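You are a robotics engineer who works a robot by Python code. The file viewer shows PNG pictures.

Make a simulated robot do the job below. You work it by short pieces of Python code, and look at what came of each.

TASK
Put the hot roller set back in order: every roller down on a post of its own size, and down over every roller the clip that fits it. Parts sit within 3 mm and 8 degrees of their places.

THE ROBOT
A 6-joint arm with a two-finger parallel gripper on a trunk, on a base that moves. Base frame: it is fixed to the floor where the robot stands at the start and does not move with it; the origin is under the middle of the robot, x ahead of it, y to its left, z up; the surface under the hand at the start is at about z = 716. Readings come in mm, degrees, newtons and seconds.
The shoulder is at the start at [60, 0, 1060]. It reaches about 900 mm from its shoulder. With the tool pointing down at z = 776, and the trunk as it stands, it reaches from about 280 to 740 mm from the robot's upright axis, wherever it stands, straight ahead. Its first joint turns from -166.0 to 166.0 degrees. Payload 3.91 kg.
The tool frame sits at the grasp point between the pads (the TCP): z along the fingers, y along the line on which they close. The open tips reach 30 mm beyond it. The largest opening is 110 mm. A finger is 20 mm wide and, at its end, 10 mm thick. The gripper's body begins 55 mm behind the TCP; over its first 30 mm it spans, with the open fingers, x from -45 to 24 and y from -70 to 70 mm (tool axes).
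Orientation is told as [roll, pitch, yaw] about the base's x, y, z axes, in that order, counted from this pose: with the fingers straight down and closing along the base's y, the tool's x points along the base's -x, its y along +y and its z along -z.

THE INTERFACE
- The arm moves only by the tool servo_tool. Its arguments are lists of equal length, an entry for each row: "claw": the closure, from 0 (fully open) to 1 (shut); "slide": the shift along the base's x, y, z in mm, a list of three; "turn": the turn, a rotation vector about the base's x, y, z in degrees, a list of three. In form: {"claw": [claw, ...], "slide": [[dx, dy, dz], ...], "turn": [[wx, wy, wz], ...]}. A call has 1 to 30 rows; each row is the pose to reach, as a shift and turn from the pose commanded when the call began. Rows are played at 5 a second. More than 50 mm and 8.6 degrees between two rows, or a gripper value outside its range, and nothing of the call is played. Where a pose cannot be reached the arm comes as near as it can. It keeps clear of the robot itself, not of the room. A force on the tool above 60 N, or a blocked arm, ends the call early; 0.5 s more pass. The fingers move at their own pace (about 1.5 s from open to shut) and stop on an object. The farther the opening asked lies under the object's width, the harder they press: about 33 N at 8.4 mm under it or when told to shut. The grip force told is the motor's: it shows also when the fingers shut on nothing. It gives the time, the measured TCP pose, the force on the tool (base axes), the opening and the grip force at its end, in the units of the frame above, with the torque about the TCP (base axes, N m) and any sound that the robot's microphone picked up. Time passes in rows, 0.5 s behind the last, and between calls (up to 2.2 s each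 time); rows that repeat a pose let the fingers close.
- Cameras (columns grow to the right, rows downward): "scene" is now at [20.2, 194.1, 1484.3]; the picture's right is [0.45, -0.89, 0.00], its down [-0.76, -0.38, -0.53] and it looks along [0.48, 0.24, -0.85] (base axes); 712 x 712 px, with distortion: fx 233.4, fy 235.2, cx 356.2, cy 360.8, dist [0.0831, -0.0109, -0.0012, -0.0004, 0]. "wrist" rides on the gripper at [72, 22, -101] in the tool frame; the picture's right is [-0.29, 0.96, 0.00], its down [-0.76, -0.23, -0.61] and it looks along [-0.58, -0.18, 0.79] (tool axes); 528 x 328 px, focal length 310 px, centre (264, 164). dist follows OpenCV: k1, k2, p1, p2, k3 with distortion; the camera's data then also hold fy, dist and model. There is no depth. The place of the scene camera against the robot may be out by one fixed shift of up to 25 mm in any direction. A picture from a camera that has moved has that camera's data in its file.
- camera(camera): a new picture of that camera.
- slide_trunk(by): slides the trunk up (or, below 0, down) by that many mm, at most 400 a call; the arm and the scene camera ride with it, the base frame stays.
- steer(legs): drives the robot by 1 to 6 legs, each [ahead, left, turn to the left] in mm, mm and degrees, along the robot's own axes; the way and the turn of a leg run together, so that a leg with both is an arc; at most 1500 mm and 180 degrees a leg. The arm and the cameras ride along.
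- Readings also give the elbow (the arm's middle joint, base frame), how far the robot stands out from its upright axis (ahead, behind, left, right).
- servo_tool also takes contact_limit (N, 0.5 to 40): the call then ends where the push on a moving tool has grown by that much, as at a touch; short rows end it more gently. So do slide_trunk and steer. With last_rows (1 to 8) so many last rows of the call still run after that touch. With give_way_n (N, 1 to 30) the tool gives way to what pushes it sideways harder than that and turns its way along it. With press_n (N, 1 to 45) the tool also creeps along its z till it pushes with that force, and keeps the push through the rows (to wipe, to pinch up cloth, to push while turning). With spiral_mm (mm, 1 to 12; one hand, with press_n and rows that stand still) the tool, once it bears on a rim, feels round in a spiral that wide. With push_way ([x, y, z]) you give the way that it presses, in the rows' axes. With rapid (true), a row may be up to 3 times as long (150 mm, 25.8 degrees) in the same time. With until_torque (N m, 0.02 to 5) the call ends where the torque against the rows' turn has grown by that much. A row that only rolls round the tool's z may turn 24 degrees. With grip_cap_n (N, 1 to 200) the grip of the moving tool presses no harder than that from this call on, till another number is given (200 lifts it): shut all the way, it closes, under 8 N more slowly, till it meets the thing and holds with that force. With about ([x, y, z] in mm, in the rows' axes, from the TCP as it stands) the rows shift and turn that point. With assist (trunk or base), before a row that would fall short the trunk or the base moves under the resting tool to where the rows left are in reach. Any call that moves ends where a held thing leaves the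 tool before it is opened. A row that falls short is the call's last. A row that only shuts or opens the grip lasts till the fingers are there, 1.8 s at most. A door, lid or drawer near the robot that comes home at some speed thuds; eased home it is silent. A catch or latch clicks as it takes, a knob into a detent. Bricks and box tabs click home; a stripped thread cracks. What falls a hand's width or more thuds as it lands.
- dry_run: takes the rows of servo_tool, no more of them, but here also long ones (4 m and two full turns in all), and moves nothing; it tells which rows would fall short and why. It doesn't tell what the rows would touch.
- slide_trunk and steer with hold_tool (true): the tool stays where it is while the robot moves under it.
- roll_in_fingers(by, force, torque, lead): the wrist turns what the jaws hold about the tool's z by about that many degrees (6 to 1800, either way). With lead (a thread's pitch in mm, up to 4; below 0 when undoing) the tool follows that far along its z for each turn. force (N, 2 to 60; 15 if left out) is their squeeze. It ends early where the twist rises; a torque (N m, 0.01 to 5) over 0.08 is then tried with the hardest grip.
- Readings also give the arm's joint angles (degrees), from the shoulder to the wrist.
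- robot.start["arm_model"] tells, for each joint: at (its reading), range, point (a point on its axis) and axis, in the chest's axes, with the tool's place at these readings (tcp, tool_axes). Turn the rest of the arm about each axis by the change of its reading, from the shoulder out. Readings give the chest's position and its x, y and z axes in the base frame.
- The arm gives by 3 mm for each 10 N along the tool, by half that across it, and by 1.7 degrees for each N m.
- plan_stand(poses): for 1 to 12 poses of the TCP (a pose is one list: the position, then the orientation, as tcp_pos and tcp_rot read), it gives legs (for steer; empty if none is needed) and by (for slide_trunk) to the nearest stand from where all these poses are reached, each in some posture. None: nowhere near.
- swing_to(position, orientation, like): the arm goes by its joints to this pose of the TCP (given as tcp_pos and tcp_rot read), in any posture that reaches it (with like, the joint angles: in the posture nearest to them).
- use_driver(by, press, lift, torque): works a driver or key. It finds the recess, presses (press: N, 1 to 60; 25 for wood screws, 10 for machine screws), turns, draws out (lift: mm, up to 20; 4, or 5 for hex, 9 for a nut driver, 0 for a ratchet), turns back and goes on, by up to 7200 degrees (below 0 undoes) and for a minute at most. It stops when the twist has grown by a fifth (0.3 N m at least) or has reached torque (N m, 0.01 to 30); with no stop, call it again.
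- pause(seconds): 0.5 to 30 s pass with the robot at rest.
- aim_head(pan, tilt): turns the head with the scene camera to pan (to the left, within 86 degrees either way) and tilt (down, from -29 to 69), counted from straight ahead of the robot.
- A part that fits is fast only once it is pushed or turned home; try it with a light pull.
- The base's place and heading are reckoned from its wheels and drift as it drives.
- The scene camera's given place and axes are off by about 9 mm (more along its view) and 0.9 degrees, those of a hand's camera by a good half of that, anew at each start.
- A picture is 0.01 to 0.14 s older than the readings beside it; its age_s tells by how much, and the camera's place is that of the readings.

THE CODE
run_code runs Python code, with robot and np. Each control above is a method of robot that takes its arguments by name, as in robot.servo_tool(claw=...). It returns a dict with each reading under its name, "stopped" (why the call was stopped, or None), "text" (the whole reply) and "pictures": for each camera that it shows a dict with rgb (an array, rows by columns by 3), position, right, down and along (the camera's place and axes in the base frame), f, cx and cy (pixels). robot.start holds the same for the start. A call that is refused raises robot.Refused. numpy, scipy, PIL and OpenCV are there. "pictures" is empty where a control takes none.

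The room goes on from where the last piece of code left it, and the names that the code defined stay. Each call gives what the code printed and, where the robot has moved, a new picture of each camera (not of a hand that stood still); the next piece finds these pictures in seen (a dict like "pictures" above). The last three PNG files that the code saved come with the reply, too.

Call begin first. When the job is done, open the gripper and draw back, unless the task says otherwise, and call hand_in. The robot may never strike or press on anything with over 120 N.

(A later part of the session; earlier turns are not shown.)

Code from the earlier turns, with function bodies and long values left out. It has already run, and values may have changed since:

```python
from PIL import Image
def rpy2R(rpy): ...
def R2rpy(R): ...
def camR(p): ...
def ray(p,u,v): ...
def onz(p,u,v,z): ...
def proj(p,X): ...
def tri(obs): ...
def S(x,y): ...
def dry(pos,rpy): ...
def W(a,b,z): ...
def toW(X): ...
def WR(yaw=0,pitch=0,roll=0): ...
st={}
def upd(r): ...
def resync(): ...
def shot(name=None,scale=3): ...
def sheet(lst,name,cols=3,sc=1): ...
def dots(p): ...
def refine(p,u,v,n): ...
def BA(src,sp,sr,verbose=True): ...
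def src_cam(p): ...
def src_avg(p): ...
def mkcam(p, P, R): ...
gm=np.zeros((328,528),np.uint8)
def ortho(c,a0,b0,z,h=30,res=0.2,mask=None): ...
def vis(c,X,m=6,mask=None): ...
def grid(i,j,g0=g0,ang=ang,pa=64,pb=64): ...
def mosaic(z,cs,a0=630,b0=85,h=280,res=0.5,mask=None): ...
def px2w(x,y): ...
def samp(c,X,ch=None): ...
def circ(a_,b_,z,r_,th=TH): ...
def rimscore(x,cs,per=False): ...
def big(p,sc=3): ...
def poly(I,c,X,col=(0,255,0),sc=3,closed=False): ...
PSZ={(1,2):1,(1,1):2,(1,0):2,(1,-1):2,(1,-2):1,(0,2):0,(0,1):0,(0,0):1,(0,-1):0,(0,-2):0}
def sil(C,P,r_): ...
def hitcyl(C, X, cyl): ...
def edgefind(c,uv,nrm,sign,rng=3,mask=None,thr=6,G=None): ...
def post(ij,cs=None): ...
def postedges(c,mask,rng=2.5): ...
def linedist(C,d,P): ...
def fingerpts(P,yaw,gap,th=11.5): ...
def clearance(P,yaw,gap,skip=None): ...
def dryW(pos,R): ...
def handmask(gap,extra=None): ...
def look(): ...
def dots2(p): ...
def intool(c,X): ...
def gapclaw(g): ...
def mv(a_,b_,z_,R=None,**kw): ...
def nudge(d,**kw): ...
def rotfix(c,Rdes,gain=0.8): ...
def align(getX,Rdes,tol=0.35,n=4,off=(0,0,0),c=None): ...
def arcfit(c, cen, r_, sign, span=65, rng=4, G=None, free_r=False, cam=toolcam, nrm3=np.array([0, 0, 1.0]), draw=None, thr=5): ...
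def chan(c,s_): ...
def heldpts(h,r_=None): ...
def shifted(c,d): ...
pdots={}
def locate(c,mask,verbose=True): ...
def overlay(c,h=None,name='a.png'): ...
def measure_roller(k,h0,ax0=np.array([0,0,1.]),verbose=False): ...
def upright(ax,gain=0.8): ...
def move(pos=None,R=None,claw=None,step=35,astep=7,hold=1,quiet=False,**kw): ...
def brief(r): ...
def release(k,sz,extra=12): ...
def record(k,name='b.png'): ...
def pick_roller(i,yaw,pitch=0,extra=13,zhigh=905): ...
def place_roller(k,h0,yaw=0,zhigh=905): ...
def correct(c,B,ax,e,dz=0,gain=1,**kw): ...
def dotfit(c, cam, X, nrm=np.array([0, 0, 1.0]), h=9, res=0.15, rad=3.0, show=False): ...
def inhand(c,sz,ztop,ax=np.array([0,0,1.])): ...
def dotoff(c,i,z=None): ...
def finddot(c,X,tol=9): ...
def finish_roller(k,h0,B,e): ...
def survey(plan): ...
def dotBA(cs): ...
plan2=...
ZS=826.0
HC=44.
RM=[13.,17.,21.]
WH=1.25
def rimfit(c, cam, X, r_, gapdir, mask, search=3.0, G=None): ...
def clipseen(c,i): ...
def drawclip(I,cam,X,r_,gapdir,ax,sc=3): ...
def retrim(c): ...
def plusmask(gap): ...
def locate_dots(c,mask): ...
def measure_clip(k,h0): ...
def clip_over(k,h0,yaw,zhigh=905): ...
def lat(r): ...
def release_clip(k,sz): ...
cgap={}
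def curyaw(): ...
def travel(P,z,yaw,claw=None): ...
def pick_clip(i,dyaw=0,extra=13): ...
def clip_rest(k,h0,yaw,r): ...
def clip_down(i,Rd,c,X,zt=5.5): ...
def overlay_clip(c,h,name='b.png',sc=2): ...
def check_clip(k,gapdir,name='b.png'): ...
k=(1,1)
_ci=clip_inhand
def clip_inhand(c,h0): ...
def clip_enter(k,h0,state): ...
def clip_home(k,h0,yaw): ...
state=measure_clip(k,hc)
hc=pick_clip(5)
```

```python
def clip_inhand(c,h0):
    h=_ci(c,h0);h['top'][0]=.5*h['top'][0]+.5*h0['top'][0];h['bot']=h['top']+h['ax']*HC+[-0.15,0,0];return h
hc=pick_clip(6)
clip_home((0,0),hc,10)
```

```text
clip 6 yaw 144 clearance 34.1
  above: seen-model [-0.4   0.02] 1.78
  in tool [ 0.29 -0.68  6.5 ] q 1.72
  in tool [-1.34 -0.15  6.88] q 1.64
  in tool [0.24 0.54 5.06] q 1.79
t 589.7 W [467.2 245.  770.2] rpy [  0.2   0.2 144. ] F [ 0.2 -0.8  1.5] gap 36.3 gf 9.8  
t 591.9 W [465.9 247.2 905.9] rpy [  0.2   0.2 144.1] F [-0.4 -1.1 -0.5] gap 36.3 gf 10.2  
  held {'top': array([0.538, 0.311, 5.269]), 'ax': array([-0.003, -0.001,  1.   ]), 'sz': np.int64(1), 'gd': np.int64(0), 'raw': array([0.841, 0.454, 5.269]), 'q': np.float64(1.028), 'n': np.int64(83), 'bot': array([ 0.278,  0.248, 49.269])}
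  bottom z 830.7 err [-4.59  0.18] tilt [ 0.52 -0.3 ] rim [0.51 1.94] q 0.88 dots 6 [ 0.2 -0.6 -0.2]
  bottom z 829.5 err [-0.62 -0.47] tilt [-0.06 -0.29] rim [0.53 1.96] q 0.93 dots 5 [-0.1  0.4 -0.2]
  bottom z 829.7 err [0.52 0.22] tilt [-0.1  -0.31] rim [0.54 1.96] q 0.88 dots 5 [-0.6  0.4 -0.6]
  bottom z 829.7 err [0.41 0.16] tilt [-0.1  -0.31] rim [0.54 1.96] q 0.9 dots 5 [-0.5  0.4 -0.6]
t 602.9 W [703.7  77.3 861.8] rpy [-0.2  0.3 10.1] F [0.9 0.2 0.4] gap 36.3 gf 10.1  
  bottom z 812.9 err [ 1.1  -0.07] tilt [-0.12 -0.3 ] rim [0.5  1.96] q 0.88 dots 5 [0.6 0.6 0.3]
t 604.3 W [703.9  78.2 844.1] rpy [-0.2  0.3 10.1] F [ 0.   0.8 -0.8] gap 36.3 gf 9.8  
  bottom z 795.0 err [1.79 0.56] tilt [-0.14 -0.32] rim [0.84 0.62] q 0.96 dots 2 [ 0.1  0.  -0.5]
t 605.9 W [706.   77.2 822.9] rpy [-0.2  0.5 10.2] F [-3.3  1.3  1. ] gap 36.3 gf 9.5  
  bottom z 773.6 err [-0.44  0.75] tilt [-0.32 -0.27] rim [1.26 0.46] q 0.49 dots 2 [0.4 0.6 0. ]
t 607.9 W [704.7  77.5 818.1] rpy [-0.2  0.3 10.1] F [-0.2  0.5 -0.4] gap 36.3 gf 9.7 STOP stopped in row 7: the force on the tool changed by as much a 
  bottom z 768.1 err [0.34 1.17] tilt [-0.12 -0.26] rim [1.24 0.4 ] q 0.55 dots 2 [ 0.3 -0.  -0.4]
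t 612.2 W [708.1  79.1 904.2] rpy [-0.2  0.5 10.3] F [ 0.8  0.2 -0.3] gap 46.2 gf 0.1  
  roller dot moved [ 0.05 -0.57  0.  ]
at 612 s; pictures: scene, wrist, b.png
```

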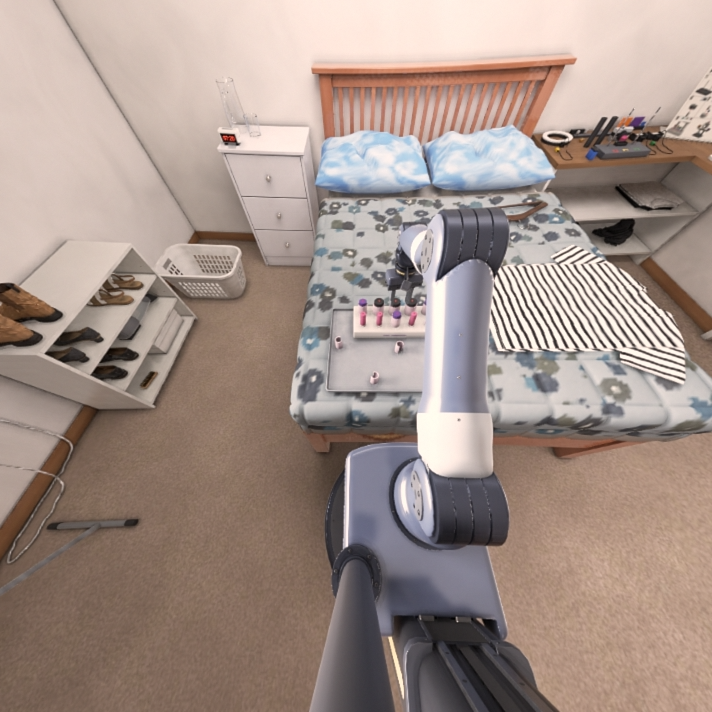

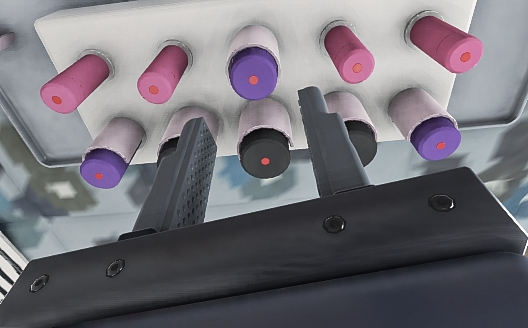

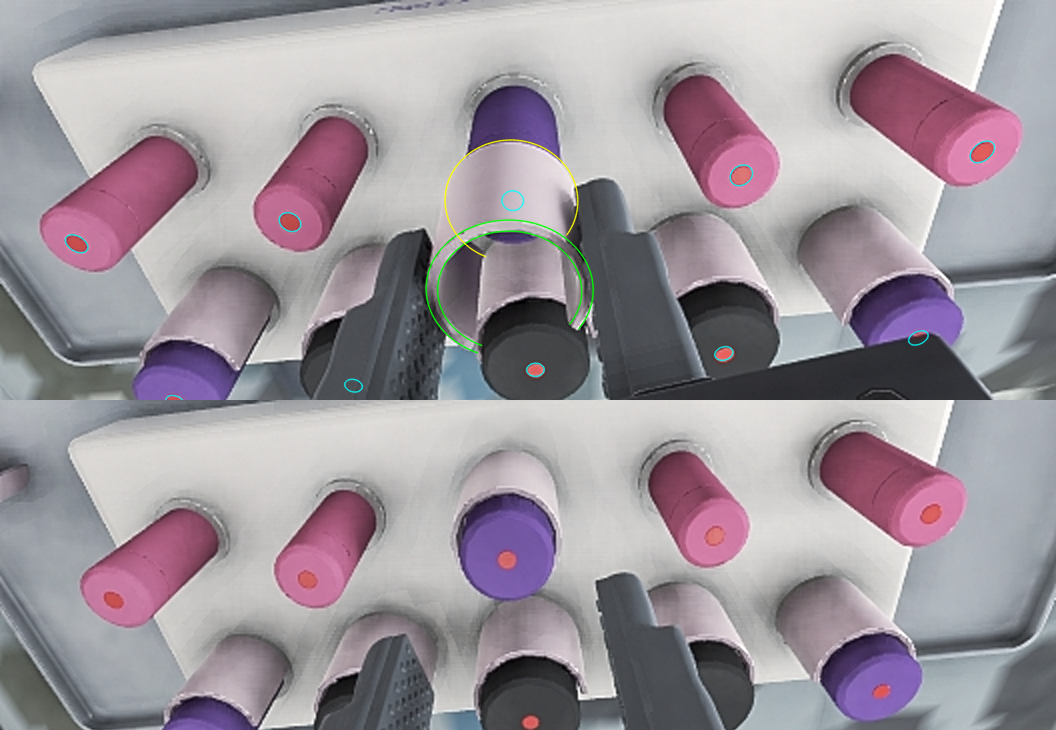

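```python
def clip_inhand(c,h0):
    h=_ci(c,h0);h['top']=np.array([h0['top'][0]+.5*np.clip(h['raw'][0]-h0['top'][0],-2.5,2.5),0.25,h0['top'][2]]);h['bot']=h['top']+h['ax']*HC+[-0.15,0,0];return h
hc=pick_clip(0)
clip_home((0,2),hc,-5)
```

```text
clip 0 yaw -71 clearance 54.9
  above: seen-model [0.   0.62] 1.52
  in tool [2.31 0.25 4.95] q 1.5
  in tool [ 0.42 -0.15  4.63] q 1.47
t 624.8 W [630.6 299.6 770.7] rpy [  0.2   0.1 -70.2] F [ 0.6 -0.4  0.3] gap 28.2 gf 10.2  
t 627.4 W [630.5 299.6 905.3] rpy [  0.2   0.1 -70.2] F [ 0.5 -0.6 -0.3] gap 28.2 gf 10.4  
  held {'top': array([0.482, 0.25 , 5.307]), 'ax': array([-0.002, -0.001,  1.   ]), 'sz': np.int64(0), 'gd': np.int64(0), 'raw': array([0.541, 0.613, 5.307]), 'q': np.float64(1.247), 'n': np.int64(75), 'bot': array([ 0.246,  0.22 , 49.306])}
  bottom z 831.1 err [-3.19  1.59] tilt [0.02 0.02] rim [0.15 1.06] q 1.06 dots 3 [-0.1 -0.2 -0.2]
  bottom z 827.9 err [-0.6   0.24] tilt [0.04 0.08] rim [0.16 1.02] q 1.04 dots 2 [-0.2  0.2 -0.2]
  bottom z 828.8 err [-0.47 -0.56] tilt [0.04 0.02] rim [0.14 1.02] q 1.06 dots 2 [ 0.2 -0.3  0.2]
  bottom z 828.9 err [-0.46 -0.52] tilt [0.04 0.02] rim [0.13 1.02] q 1.06 dots 2 [ 0.2 -0.3  0.3]
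  bottom z 830.2 err [-0.22 -0.3 ] tilt [0.07 0.01] rim [0.15 1.04] q 1.04 dots 3 [-0.1  0.3 -0.3]
t 636.1 W [704.4 206.1 864.2] rpy [ 0.1  0.1 -5. ] F [ 0.3  0.1 -0.4] gap 28.2 gf 10.2  
  bottom z 814.2 err [ 0.34 -0.46] tilt [0.04 0.09] rim [0.05 0.98] q 1.0 dots 2 [ 0.2  0.1 -0.2]
t 637.5 W [704.4 206.3 844.6] rpy [ 0.1  0.1 -5. ] F [-0.2  0.3 -0.5] gap 28.2 gf 10.1  
  bottom z 795.0 err [-0.02 -0.23] tilt [0.05 0.07] rim [-0.04  0.7 ] q 1.2 dots 2 [ 0.2 -0.6  0.2]
t 639.1 W [703.4 206.7 822.6] rpy [ 0.1  0.1 -5. ] F [-0.1 -0.6 -0.4] gap 28.2 gf 9.9  
  bottom z 773.5 err [ 1.3  -1.02] tilt [0.03 0.08] rim [0.11 1.14] q 0.69 dots 2 [ 0.3 -0.4 -0.2]
t 641.2 W [704.2 207.1 817.6] rpy [ 0.1  0.1 -5. ] F [ 0.4 -0.4  1.2] gap 28.2 gf 10.6 STOP stopped in row 8: the force on the tool changed by as much a 
  bottom z 767.9 err [ 1.31 -0.96] tilt [0.02 0.04] rim [0.31 0.4 ] q 0.65 dots 2 [-0. -1. -0.]
t 645.6 W [706.1 206.7 904.9] rpy [-0.   0.2 -5. ] F [-0.5  0.2  0.3] gap 38.1 gf 0.1  
  roller dot moved [-0.24  0.52  0.  ]
at 646 s; pictures: scene, wrist, b.png
```

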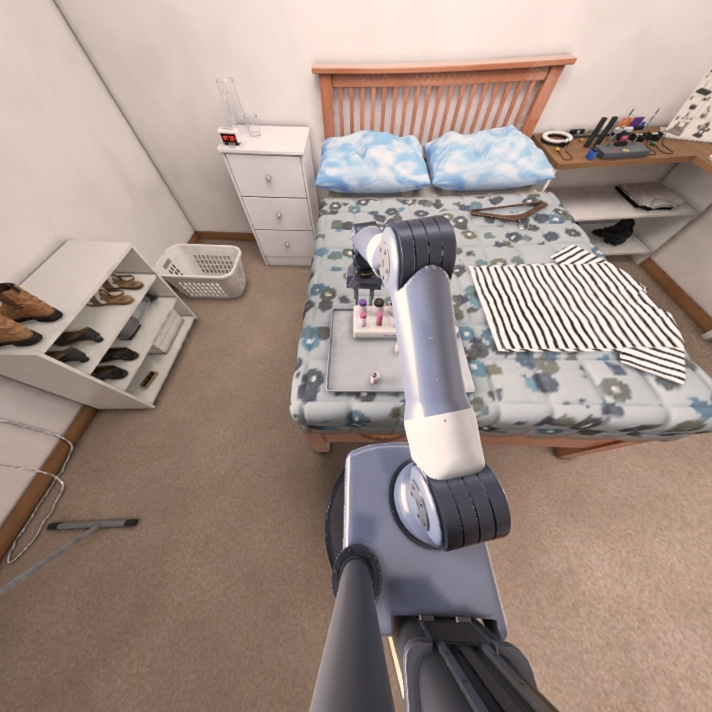

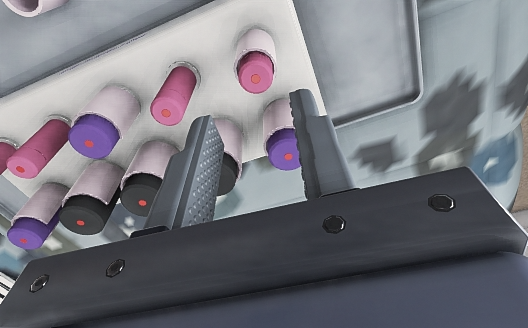

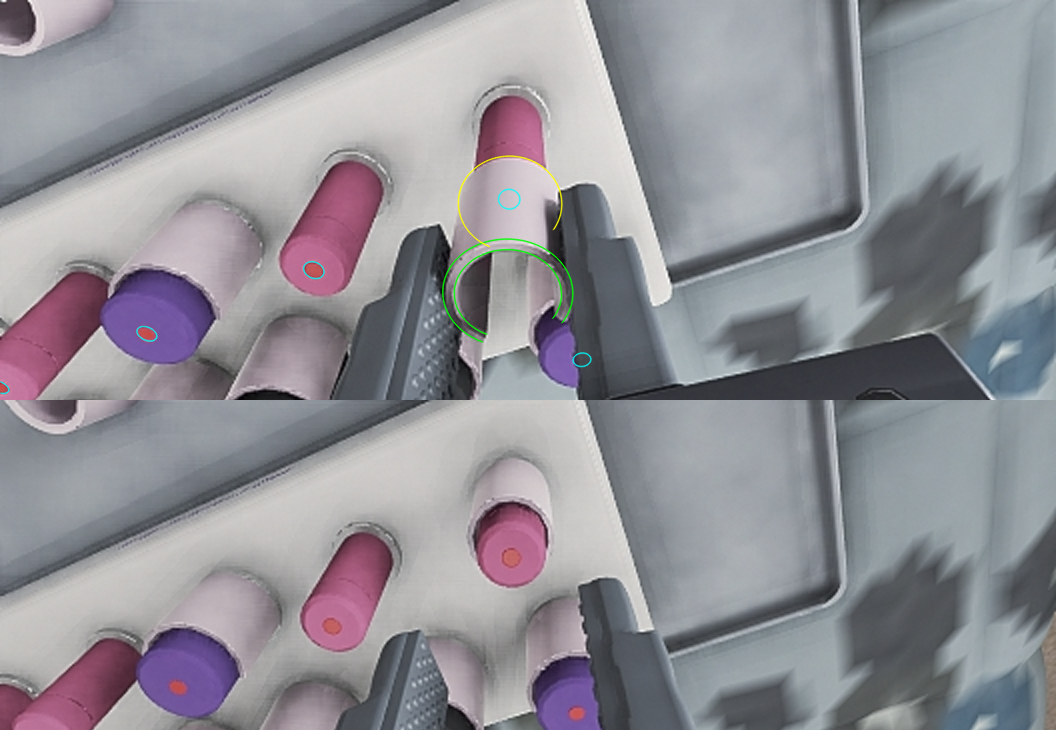

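```python
hc=pick_clip(1)
clip_home((0,1),hc,10)
```

```text
clip 1 yaw -149 clearance 32.1
  above: seen-model [0.12 0.23] 1.52
  in tool [ 0.28 -0.65  7.9 ] q 1.54
  in tool [ 0.75 -0.12  6.08] q 1.41
t 660.1 W [609.7  66.9 771.1] rpy [   0.2   -0.2 -148.7] F [ 0.4 -0.2  2.6] gap 28.1 gf 9.5  
t 662.7 W [606.9  67.1 904.4] rpy [   0.2   -0.2 -148.7] F [-0.3 -0.2  0.2] gap 28.1 gf 9.9  
  held {'top': array([0.624, 0.25 , 6.486]), 'ax': array([ 0.002, -0.   ,  1.   ]), 'sz': np.int64(0), 'gd': np.int64(0), 'raw': array([0.5  , 0.519, 6.486]), 'q': np.float64(0.902), 'n': np.int64(74), 'bot': array([ 0.562,  0.23 , 50.486])}
  bottom z 830.7 err [-2.86  0.52] tilt [-0.45 -0.  ] rim [0.36 1.73] q 0.79 dots 6 [ 0.4 -0.3 -0.4]
  bottom z 830.0 err [-0.23  0.31] tilt [0.08 0.08] rim [0.36 1.72] q 0.75 dots 6 [ 0.2 -0.1 -0.5]
t 672.4 W [703.8 144.  863.6] rpy [ 0.1 -0.1  9.8] F [ 0.1  0.3 -0.3] gap 28.1 gf 9.8  
  bottom z 812.0 err [-0.2  -0.89] tilt [-0.01  0.04] rim [0.13 1.66] q 0.82 dots 4 [ 0.9 -1.1 -1. ]
t 673.8 W [705.7 143.3 846. ] rpy [ 0.1 -0.1  9.8] F [-0.4 -0.5  1.1] gap 28.1 gf 9.7  
  bottom z 795.7 err [-0.92 -0.57] tilt [-0.    0.04] rim [0.22 0.81] q 0.85 dots 2 [ 0.3 -0.9 -0.3]
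t 675.4 W [704.5 141.7 824.1] rpy [ 0.1 -0.1  9.8] F [ 0.4  1.  -0.8] gap 28.1 gf 9.7  
  bottom z 772.9 err [0.77 1.02] tilt [-0.01  0.  ] rim [2.49 1.01] q 0.52 dots 2 [ 0.3 -0.6 -0.5]
t 677.4 W [705.  142.8 819. ] rpy [ 0.1 -0.2  9.8] F [-0.1 -0.3  0.1] gap 28.1 gf 9.5 STOP stopped in row 7: the force on the tool changed by as much a 
  bottom z 767.5 err [-0.08 -0.  ] tilt [0.09 0.02] rim [0.97 0.34] q 0.67 dots 2 [ 0.1 -0.8 -1.4]
t 681.8 W [703.5 140.9 903.2] rpy [ 0.1 -0.1  9.8] F [-0.6  0.3 -0.8] gap 38.0 gf 0.0  
  roller dot moved [ 0.36 -0.05  0.  ]
at 682 s; pictures: scene, wrist, b.png
```

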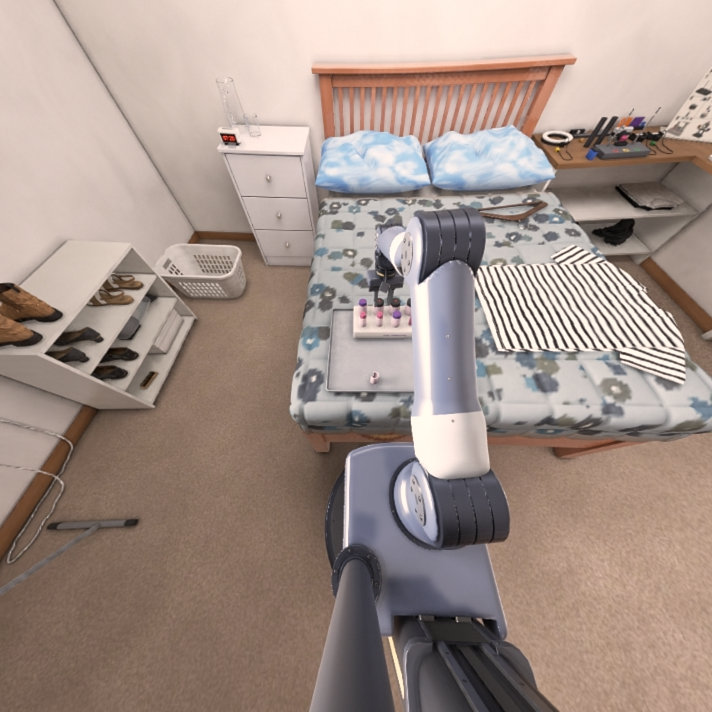

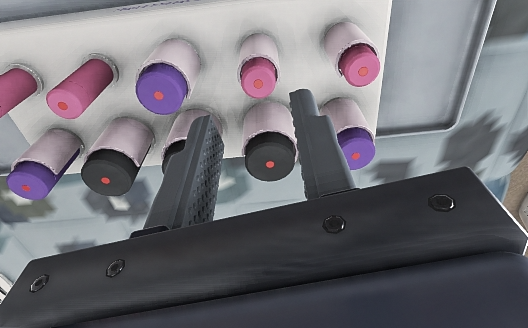

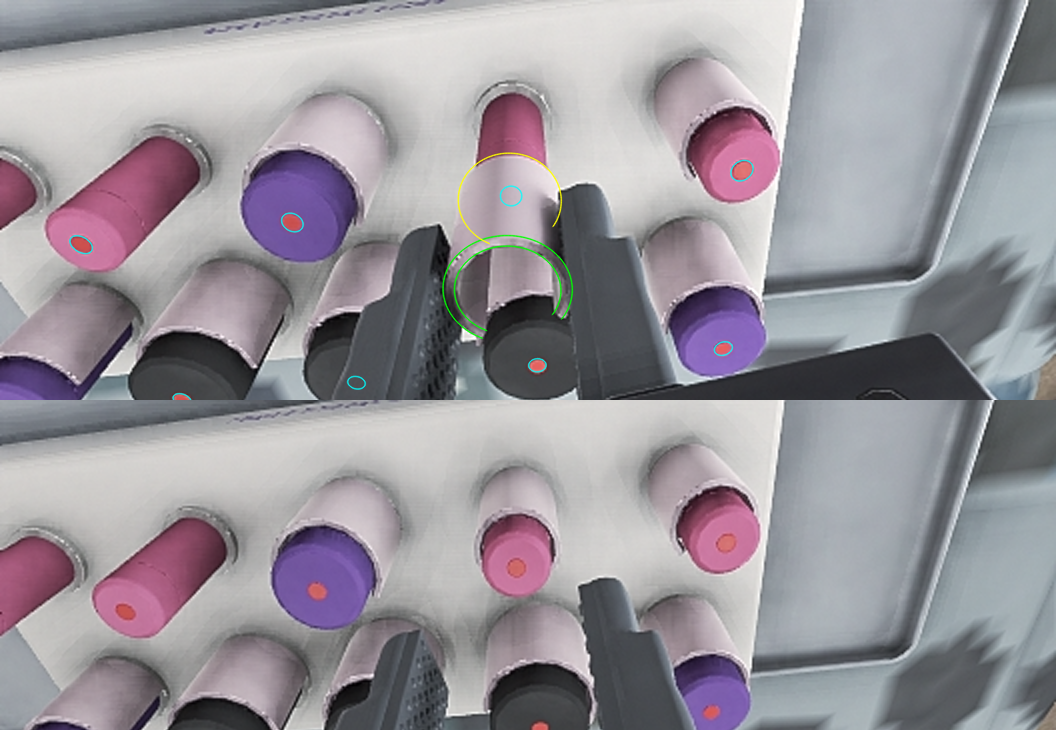

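```python
hc=pick_clip(2)
clip_home((0,-2),hc,10)
```

```text
clip 2 yaw 120 clearance 36.8
  above: seen-model [ 0.15 -0.93] 1.67
  in tool [-0.02  0.08  6.43] q 1.58
t 695.4 W [ 677.5 -149.3  770.8] rpy [ -0.4  -0.2 120.2] F [-0.1 -0.2  0.9] gap 28.2 gf 9.8  
t 698.0 W [ 678.1 -150.6  905.9] rpy [ -0.4  -0.2 120.2] F [ 0.3  0.3 -0.2] gap 28.2 gf 10.1  
  held {'top': array([0.07, 0.25, 6.61]), 'ax': array([-0.001,  0.001,  1.   ]), 'sz': np.int64(0), 'gd': np.int64(0), 'raw': array([0.161, 0.521, 6.61 ]), 'q': np.float64(1.102), 'n': np.int64(74), 'bot': array([-0.132,  0.294, 50.61 ])}
  bottom z 831.1 err [-0.62 -0.21] tilt [ 0.   -0.18] rim [0.56 1.77] q 0.6 dots 4 [-0.3 -0.  -0.2]
  bottom z 830.6 err [-1.54  0.84] tilt [ 0.02 -0.19] rim [0.6  1.79] q 0.57 dots 4 [0.3 0.6 0.2]
  bottom z 829.8 err [-0.61 -0.19] tilt [-0.   -0.22] rim [0.54 1.76] q 0.6 dots 4 [-1.1  0.2  0.1]
  bottom z 829.2 err [-0.29 -0.02] tilt [-0.01 -0.2 ] rim [0.7  1.73] q 0.6 dots 3 [0.1 0.3 0. ]
t 707.6 W [705.4 -49.7 863.4] rpy [-0.2  0.1 10.2] F [ 0.1 -1.  -0.3] gap 28.2 gf 10.0  
  bottom z 812.5 err [-0.68  0.1 ] tilt [-0.01 -0.17] rim [0.24 1.63] q 0.65 dots 2 [-0.5 -0.2 -0. ]
t 709.0 W [703.9 -49.4 846.2] rpy [-0.2  0.2 10.2] F [0.  0.5 0. ] gap 28.2 gf 10.2  
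  bottom z 794.7 err [ 0.1  -0.22] tilt [-0.   -0.18] rim [0.45 0.58] q 0.95 dots 1 [ 0.1 -0.1 -0. ]
t 710.7 W [705.2 -49.6 824. ] rpy [-0.2  0.1 10.2] F [ 0.5 -0.  -0.6] gap 28.2 gf 9.1  
  bottom z 773.5 err [-0.35 -0.46] tilt [-0.04 -0.18] rim [1.14 0.53] q 0.62 dots 1 [ 0.1 -0.1  0. ]
t 712.9 W [703.6 -49.2 818.9] rpy [-0.2  0.1 10.2] F [-0.4 -0.6 -0.8] gap 28.2 gf 9.9 STOP stopped in row 8: the force on the tool changed by as much a 
  bottom z 767.8 err [ 0.53 -0.49] tilt [-0.01 -0.16] rim [1.14 0.4 ] q 0.58 dots 1 [ 0.3 -0.   0.2]
t 717.3 W [704.4 -50.9 904.1] rpy [-0.2  0.2 10.2] F [0.3 0.2 0.5] gap 38.1 gf 0.0  
  roller dot moved [0.02 0.42 0.  ]
at 717 s; pictures: scene, wrist, b.png
```

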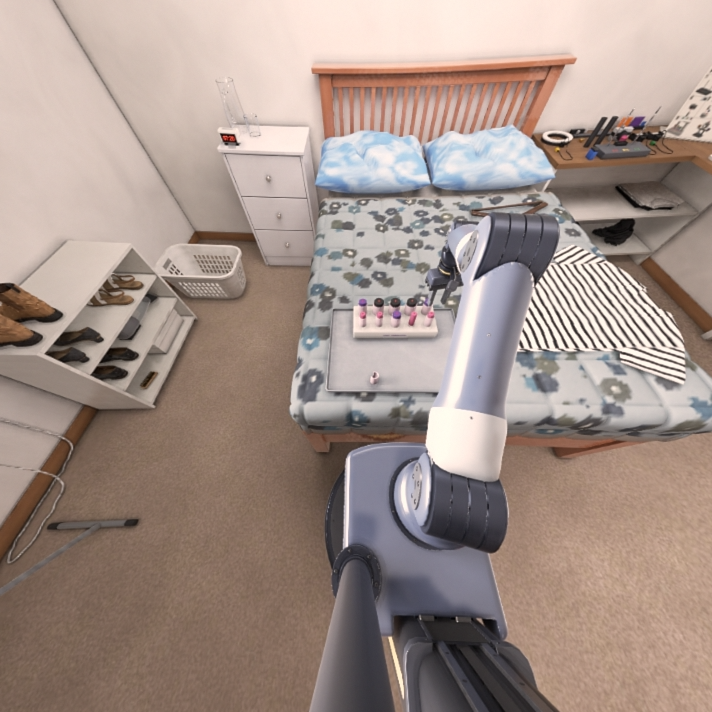

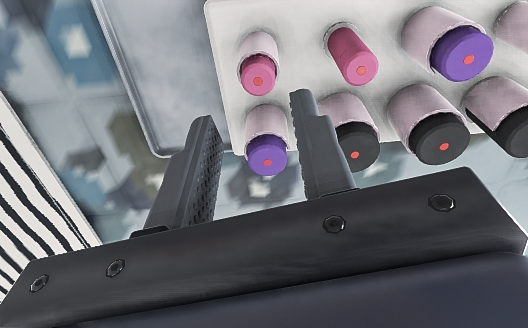

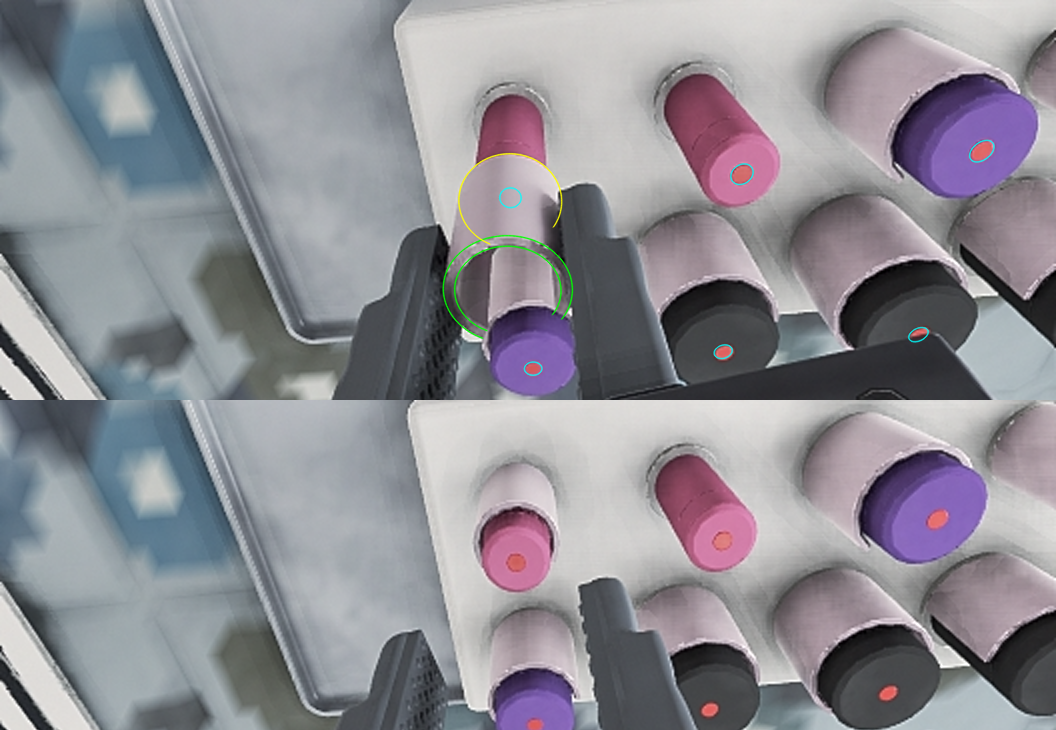

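```python
hc=pick_clip(3)
clip_home((0,-1),hc,10)
```

```text
clip 3 yaw 63 clearance 156.0
  above: seen-model [-0.74  0.59] 1.84
  in tool [-0.86  0.47  6.77] q 1.81
t 729.6 W [476.  164.2 771. ] rpy [ 0.2 -0.1 62.6] F [ 0.3  0.5 -0.4] gap 28.2 gf 9.9  
t 732.2 W [479.7 164.7 901. ] rpy [ 0.1 -0.1 62.6] F [ 1.  -0.5 -0.1] gap 28.2 gf 9.5  
  held {'top': array([-0.746,  0.25 ,  6.517]), 'ax': array([-0.   , -0.001,  1.   ]), 'sz': np.int64(0), 'gd': np.int64(0), 'raw': array([-0.635,  0.533,  6.517]), 'q': np.float64(1.275), 'n': np.int64(73), 'bot': array([-0.913,  0.204, 50.517])}
  bottom z 829.6 err [-2.21  0.36] tilt [0.28 0.26] rim [-0.13  1.56] q 0.74 dots 5 [-0.2 -0.   0.6]
  bottom z 830.4 err [-0.99 -0.27] tilt [-0.1  -0.09] rim [-0.16  1.56] q 0.72 dots 5 [ 0.3 -0.3 -1.2]
  bottom z 829.7 err [ 0.22 -0.68] tilt [-0.12 -0.12] rim [-0.15  1.56] q 0.73 dots 4 [-0.6  0.7 -0.1]
  bottom z 828.8 err [-0.76 -0.91] tilt [-0.08 -0.09] rim [-0.14  1.59] q 0.73 dots 4 [ 0.6 -0.3 -0.1]
  bottom z 828.9 err [ 0.51 -0.19] tilt [-0.14 -0.13] rim [-0.16  1.55] q 0.72 dots 4 [-0.4 -0.2 -0.2]
  bottom z 829.0 err [ 0.39 -0.2 ] tilt [-0.09 -0.12] rim [-0.13  1.55] q 0.76 dots 4 [-0.4 -0.2 -0.2]
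t 742.0 W [704.3  12.2 864.3] rpy [-0.   0.2 10. ] F [-0.3  0.4 -0.4] gap 28.2 gf 9.7  
  bottom z 814.1 err [0.14 0.58] tilt [-0.16 -0.1 ] rim [-0.12  1.54] q 0.74 dots 3 [-0.4  0.2  0.4]
t 743.4 W [704.4  13.9 845.3] rpy [-0.   0.2 10. ] F [ 0.2 -0.1  0.2] gap 28.2 gf 9.7  
  bottom z 794.6 err [-0.05  0.06] tilt [-0.16 -0.08] rim [-0.14  0.61] q 0.93 dots 2 [-0.1  0.   0.2]
t 745.2 W [704.3  14.1 822.5] rpy [ 0.   0.1 10. ] F [ 0.5 -0.4  0.2] gap 28.2 gf 9.7  
  bottom z 773.2 err [-0.47  0.23] tilt [-0.04 -0.11] rim [0.42 0.28] q 0.55 dots 2 [-0.  -0.2  0.9]
t 747.2 W [703.   14.1 817.8] rpy [ 0.   0.1 10. ] F [-0.6 -0.6  0.2] gap 28.2 gf 10.0 STOP stopped in row 7: the force on the tool changed by as much a 
  bottom z 767.7 err [0.5  0.18] tilt [-0.06 -0.05] rim [0.33 0.12] q 0.57 dots 2 [ 0.2 -0.2  0.5]
t 751.6 W [702.1  14.8 903.2] rpy [-0.   0.2 10. ] F [0.  0.  0.6] gap 38.1 gf 0.1  
  roller dot moved [-0.03 -0.06  0.  ]
at 752 s; pictures: scene, wrist, b.png
```

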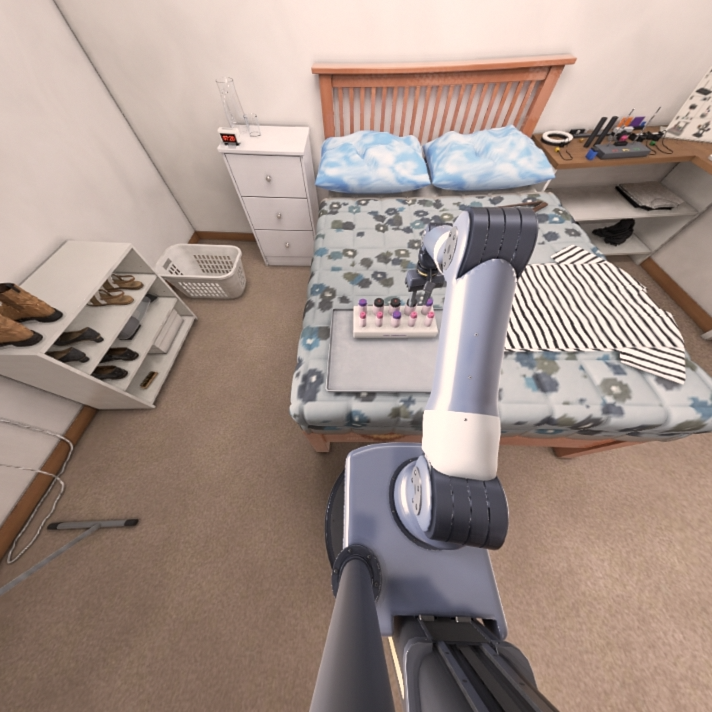

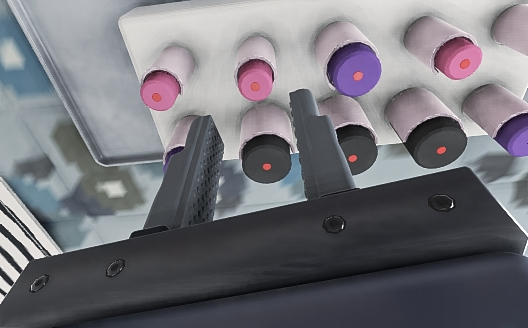

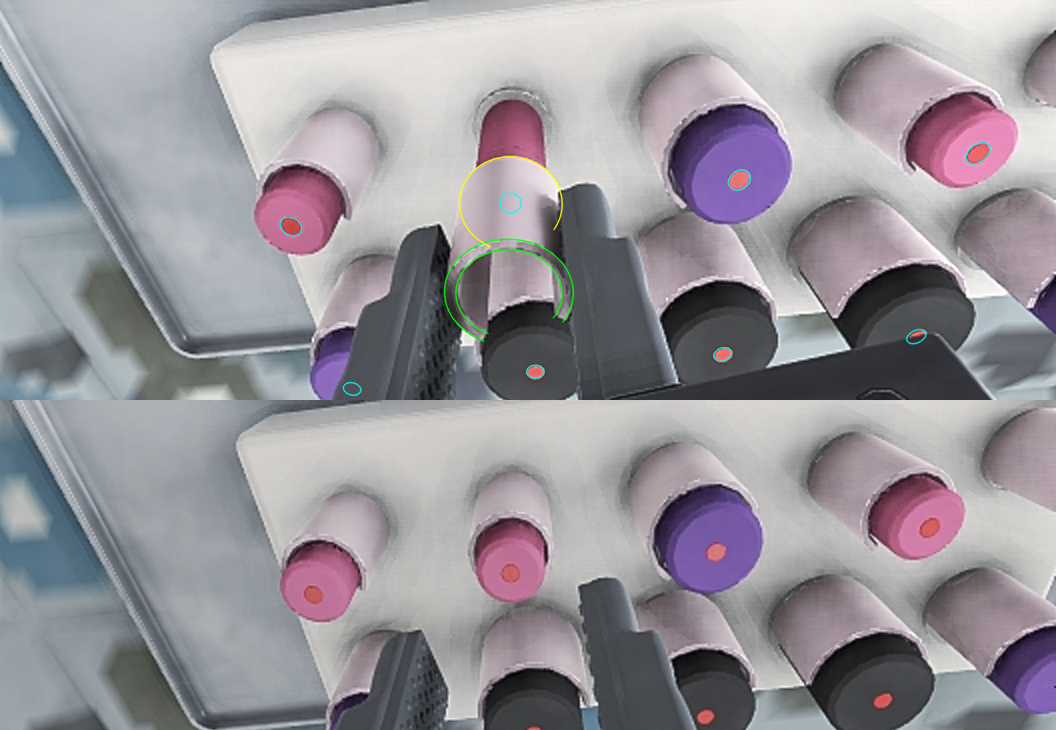

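```python
mv(*toW(st['cpos'])[:2],950,quiet=True)
plan3=plan2+[(600,75,920,15,-22),(610,160,920,15,-22),(610,0,920,15,-22)]
cs3=survey(plan3);pd3,cs3=dotBA(cs3)
cs3=[locate_dots(c,gm) for c in cs3]
# height of each clip's rim: inner edge against the roller, from the slanted views
for k_ in PSZ:
    zs=[]
    for c in cs3:
        u=c['position'][:2]-pd3[k_][:2];L=np.linalg.norm(u);u/=L;t=L/(c['position'][2]-811);rr=RM[PSZ[k_]]-WH
        side=(np.degrees(np.arctan2(u[1],u[0]))-cgap[k_])%360
        if t<0.6 or not 95<side<265 or not vis(c,[*(pd3[k_][:2]+u*rr),811],10): continue
        try: cen,_,n,e=arcfit(c,[*pd3[k_][:2],811],rr,1,cam=c,G=chan(c,0),span=45,rng=3.5)
        except Exception: continue
        if n>30: zs.append(811-((cen[:2]-pd3[k_][:2])@u)/t)
    print('clip rim',k_,np.round(zs,1))
Image.fromarray(np.vstack([big(cs3[9],3)[:620],big(cs3[4],3)[:560]])).save('a.png')
```

```text
rms 0.13
(1, 2) 1 n 6 off [-0.12 -0.09] z 825.66
(1, 1) 2 n 8 off [0.02 0.4 ] z 824.74
(1, 0) 2 n 9 off [-0.19  0.33] z 825.06
(1, -1) 2 n 9 off [0.04 0.26] z 825.16
(1, -2) 1 n 5 off [-0.09 -0.39] z 825.81
(0, 2) 0 n 7 off [-0.62  0.1 ] z 825.67
(0, 1) 0 n 9 off [-0.24 -0.56] z 825.67
(0, 0) 1 n 10 off [ 0.03 -0.51] z 825.79
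(0, -1) 0 n 11 off [-0.21 -0.28] z 825.78
(0, -2) 0 n 8 off [-0.18  0.16] z 825.81
clip rim (1, 2) [811.4 811.3]
clip rim (1, 1) [810.7 810.2 811.1 811.5 811.1]
clip rim (1, 0) [811.3 810.6 811.1 811.2]
clip rim (1, -1) [810.  810.7 811.  811.4 811.4]
clip rim (1, -2) [809.9 811.2 811. ]
clip rim (0, 2) [810.7 811.4]
clip rim (0, 1) [811.5 811.4 811.6 811.5]
clip rim (0, 0) [811.  810.9 811.5 811.4 811.4]
clip rim (0, -1) [810.5 810.2 811.  811.1 811. ]
clip rim (0, -2) [809.7 810.5 811.  810.9]
at 775 s; pictures: scene, wrist, a.png
```

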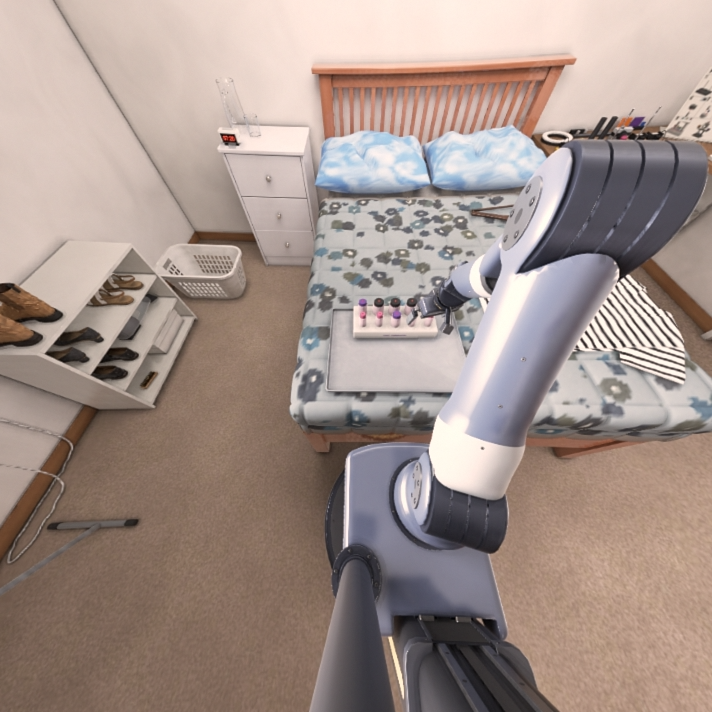

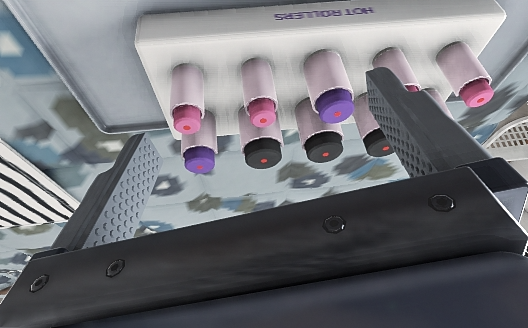

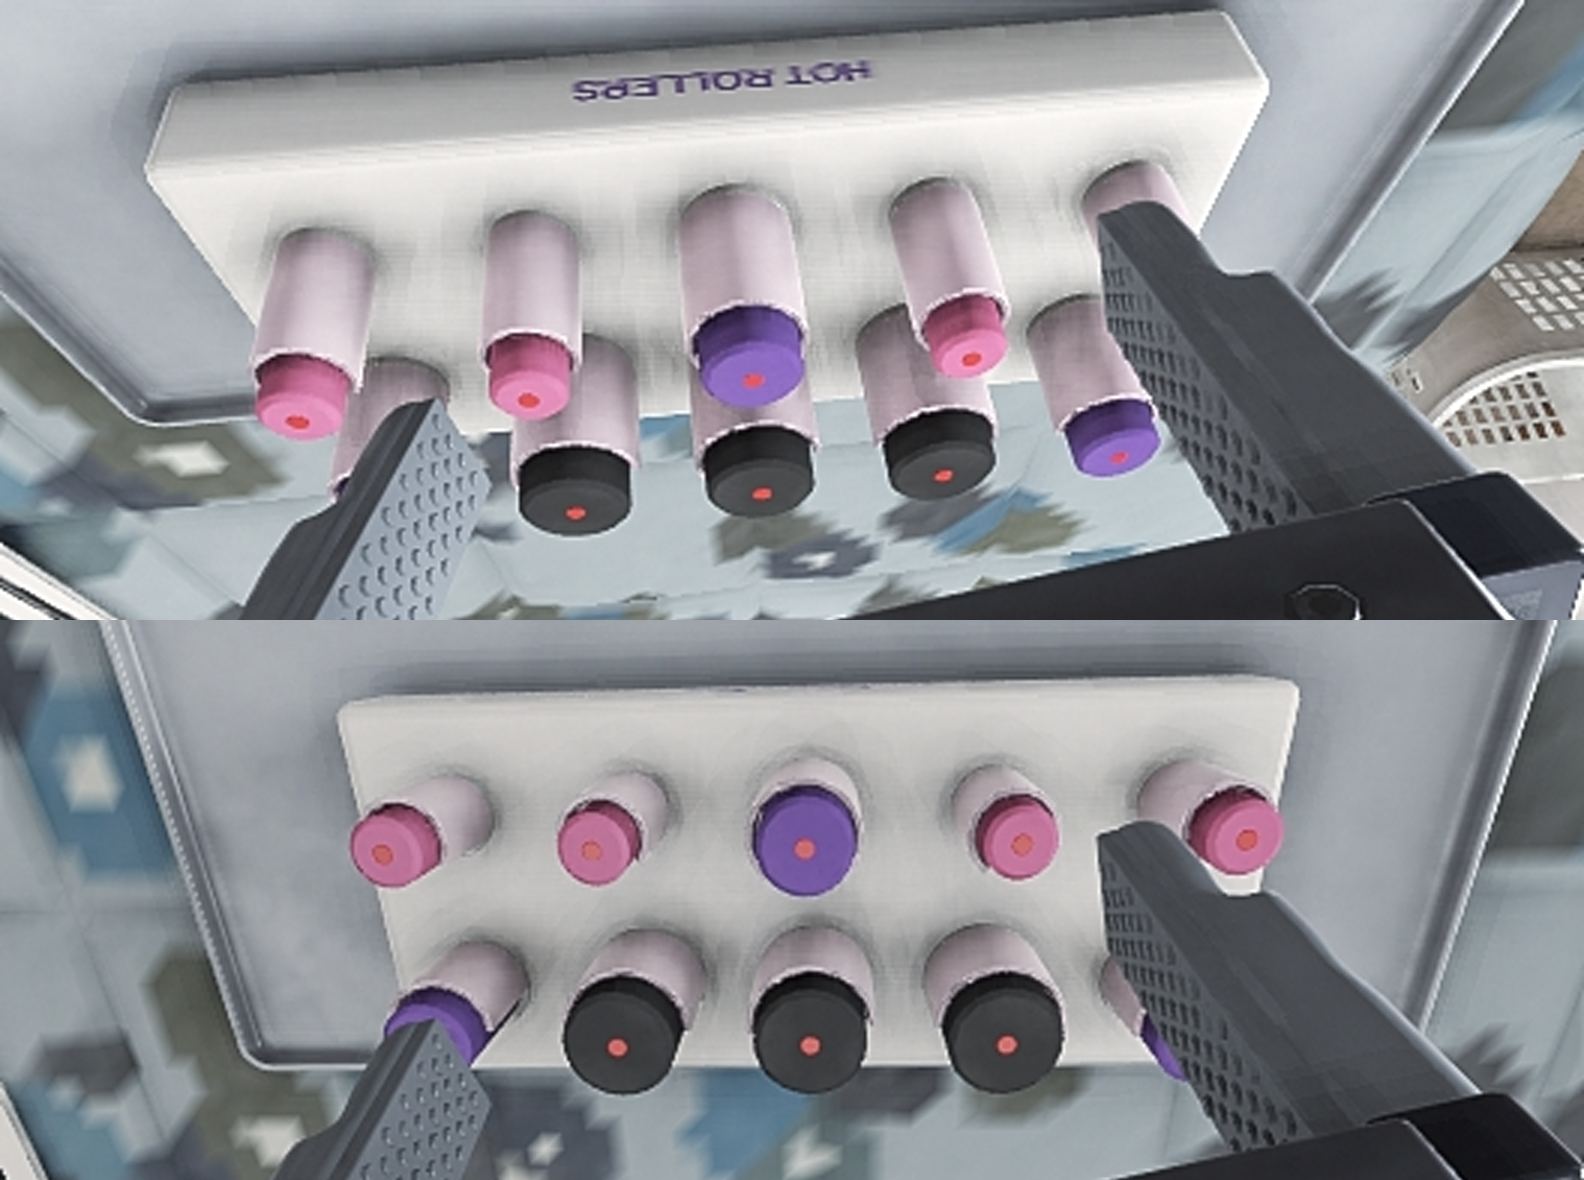

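```python
nudge([-40,0,80],claw=0,quiet=True)
mv(470,-120,1045,WR(0),claw=0,hold=3)
r=robot.pause(seconds=2);upd(r);brief(r)
p=robot.camera(camera='scene')['pictures']['scene']
Image.fromarray(p['rgb']).crop((315,285,490,405)).resize((1050,720),Image.LANCZOS).save('a.png')
```

```text
t 778.4 W [ 471.7 -121.8 1040.1] rpy [ 0.2  0.  -0.2] F [-0.2 -0.1 -0.6] gap 109.6 gf 0.1  
t 780.4 W [ 471.7 -121.8 1040. ] rpy [ 0.2  0.  -0.2] F [ 0.1 -0.   0.6] gap 109.6 gf 0.0
at 780 s; pictures: scene, wrist, a.png
```

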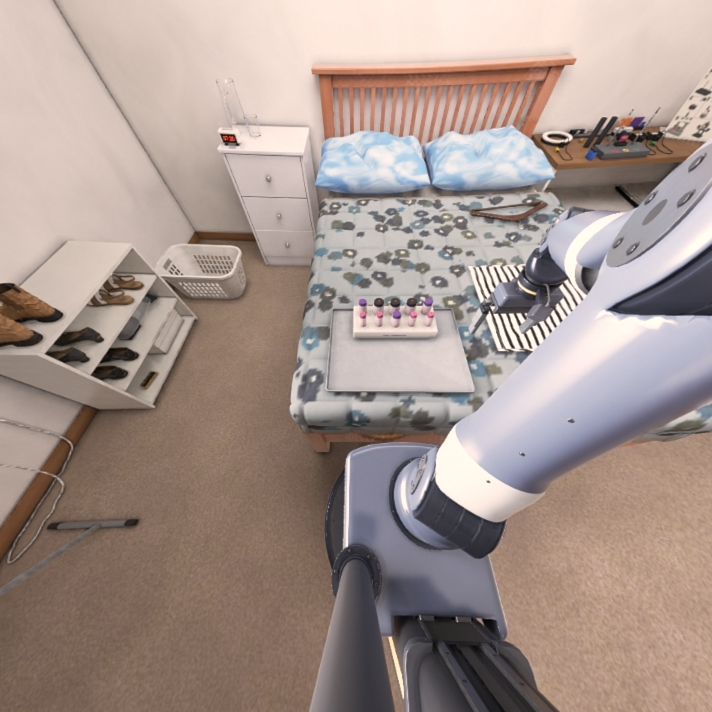

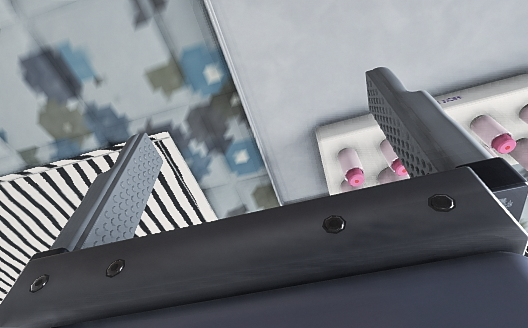

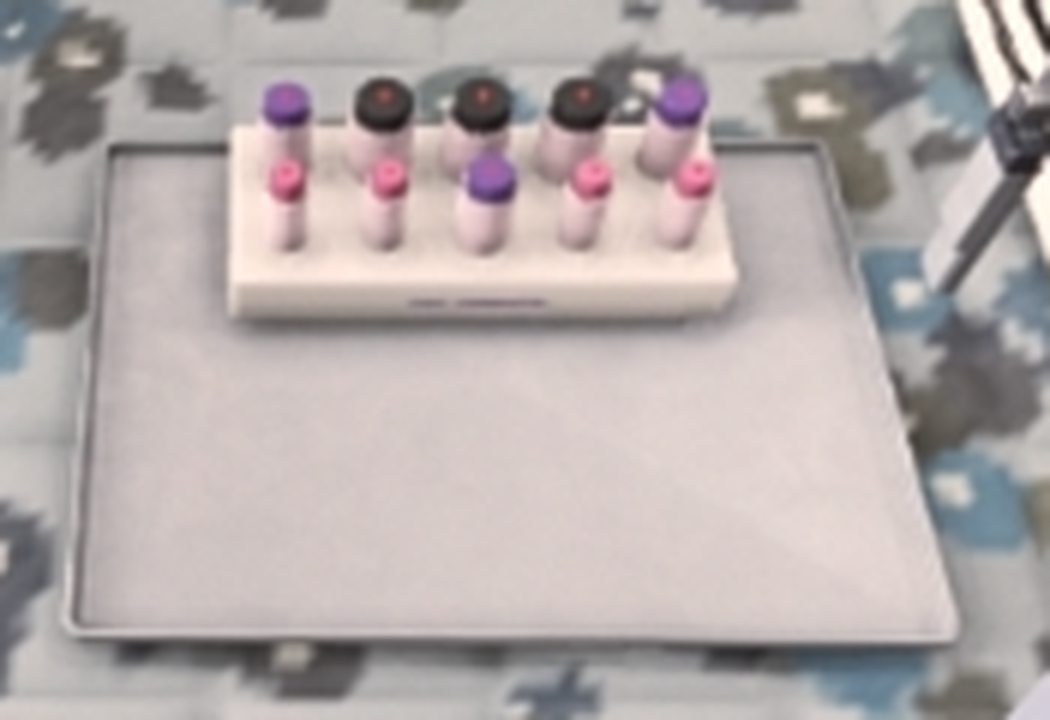

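Request:
hand_in()

```text
Handed in.
```

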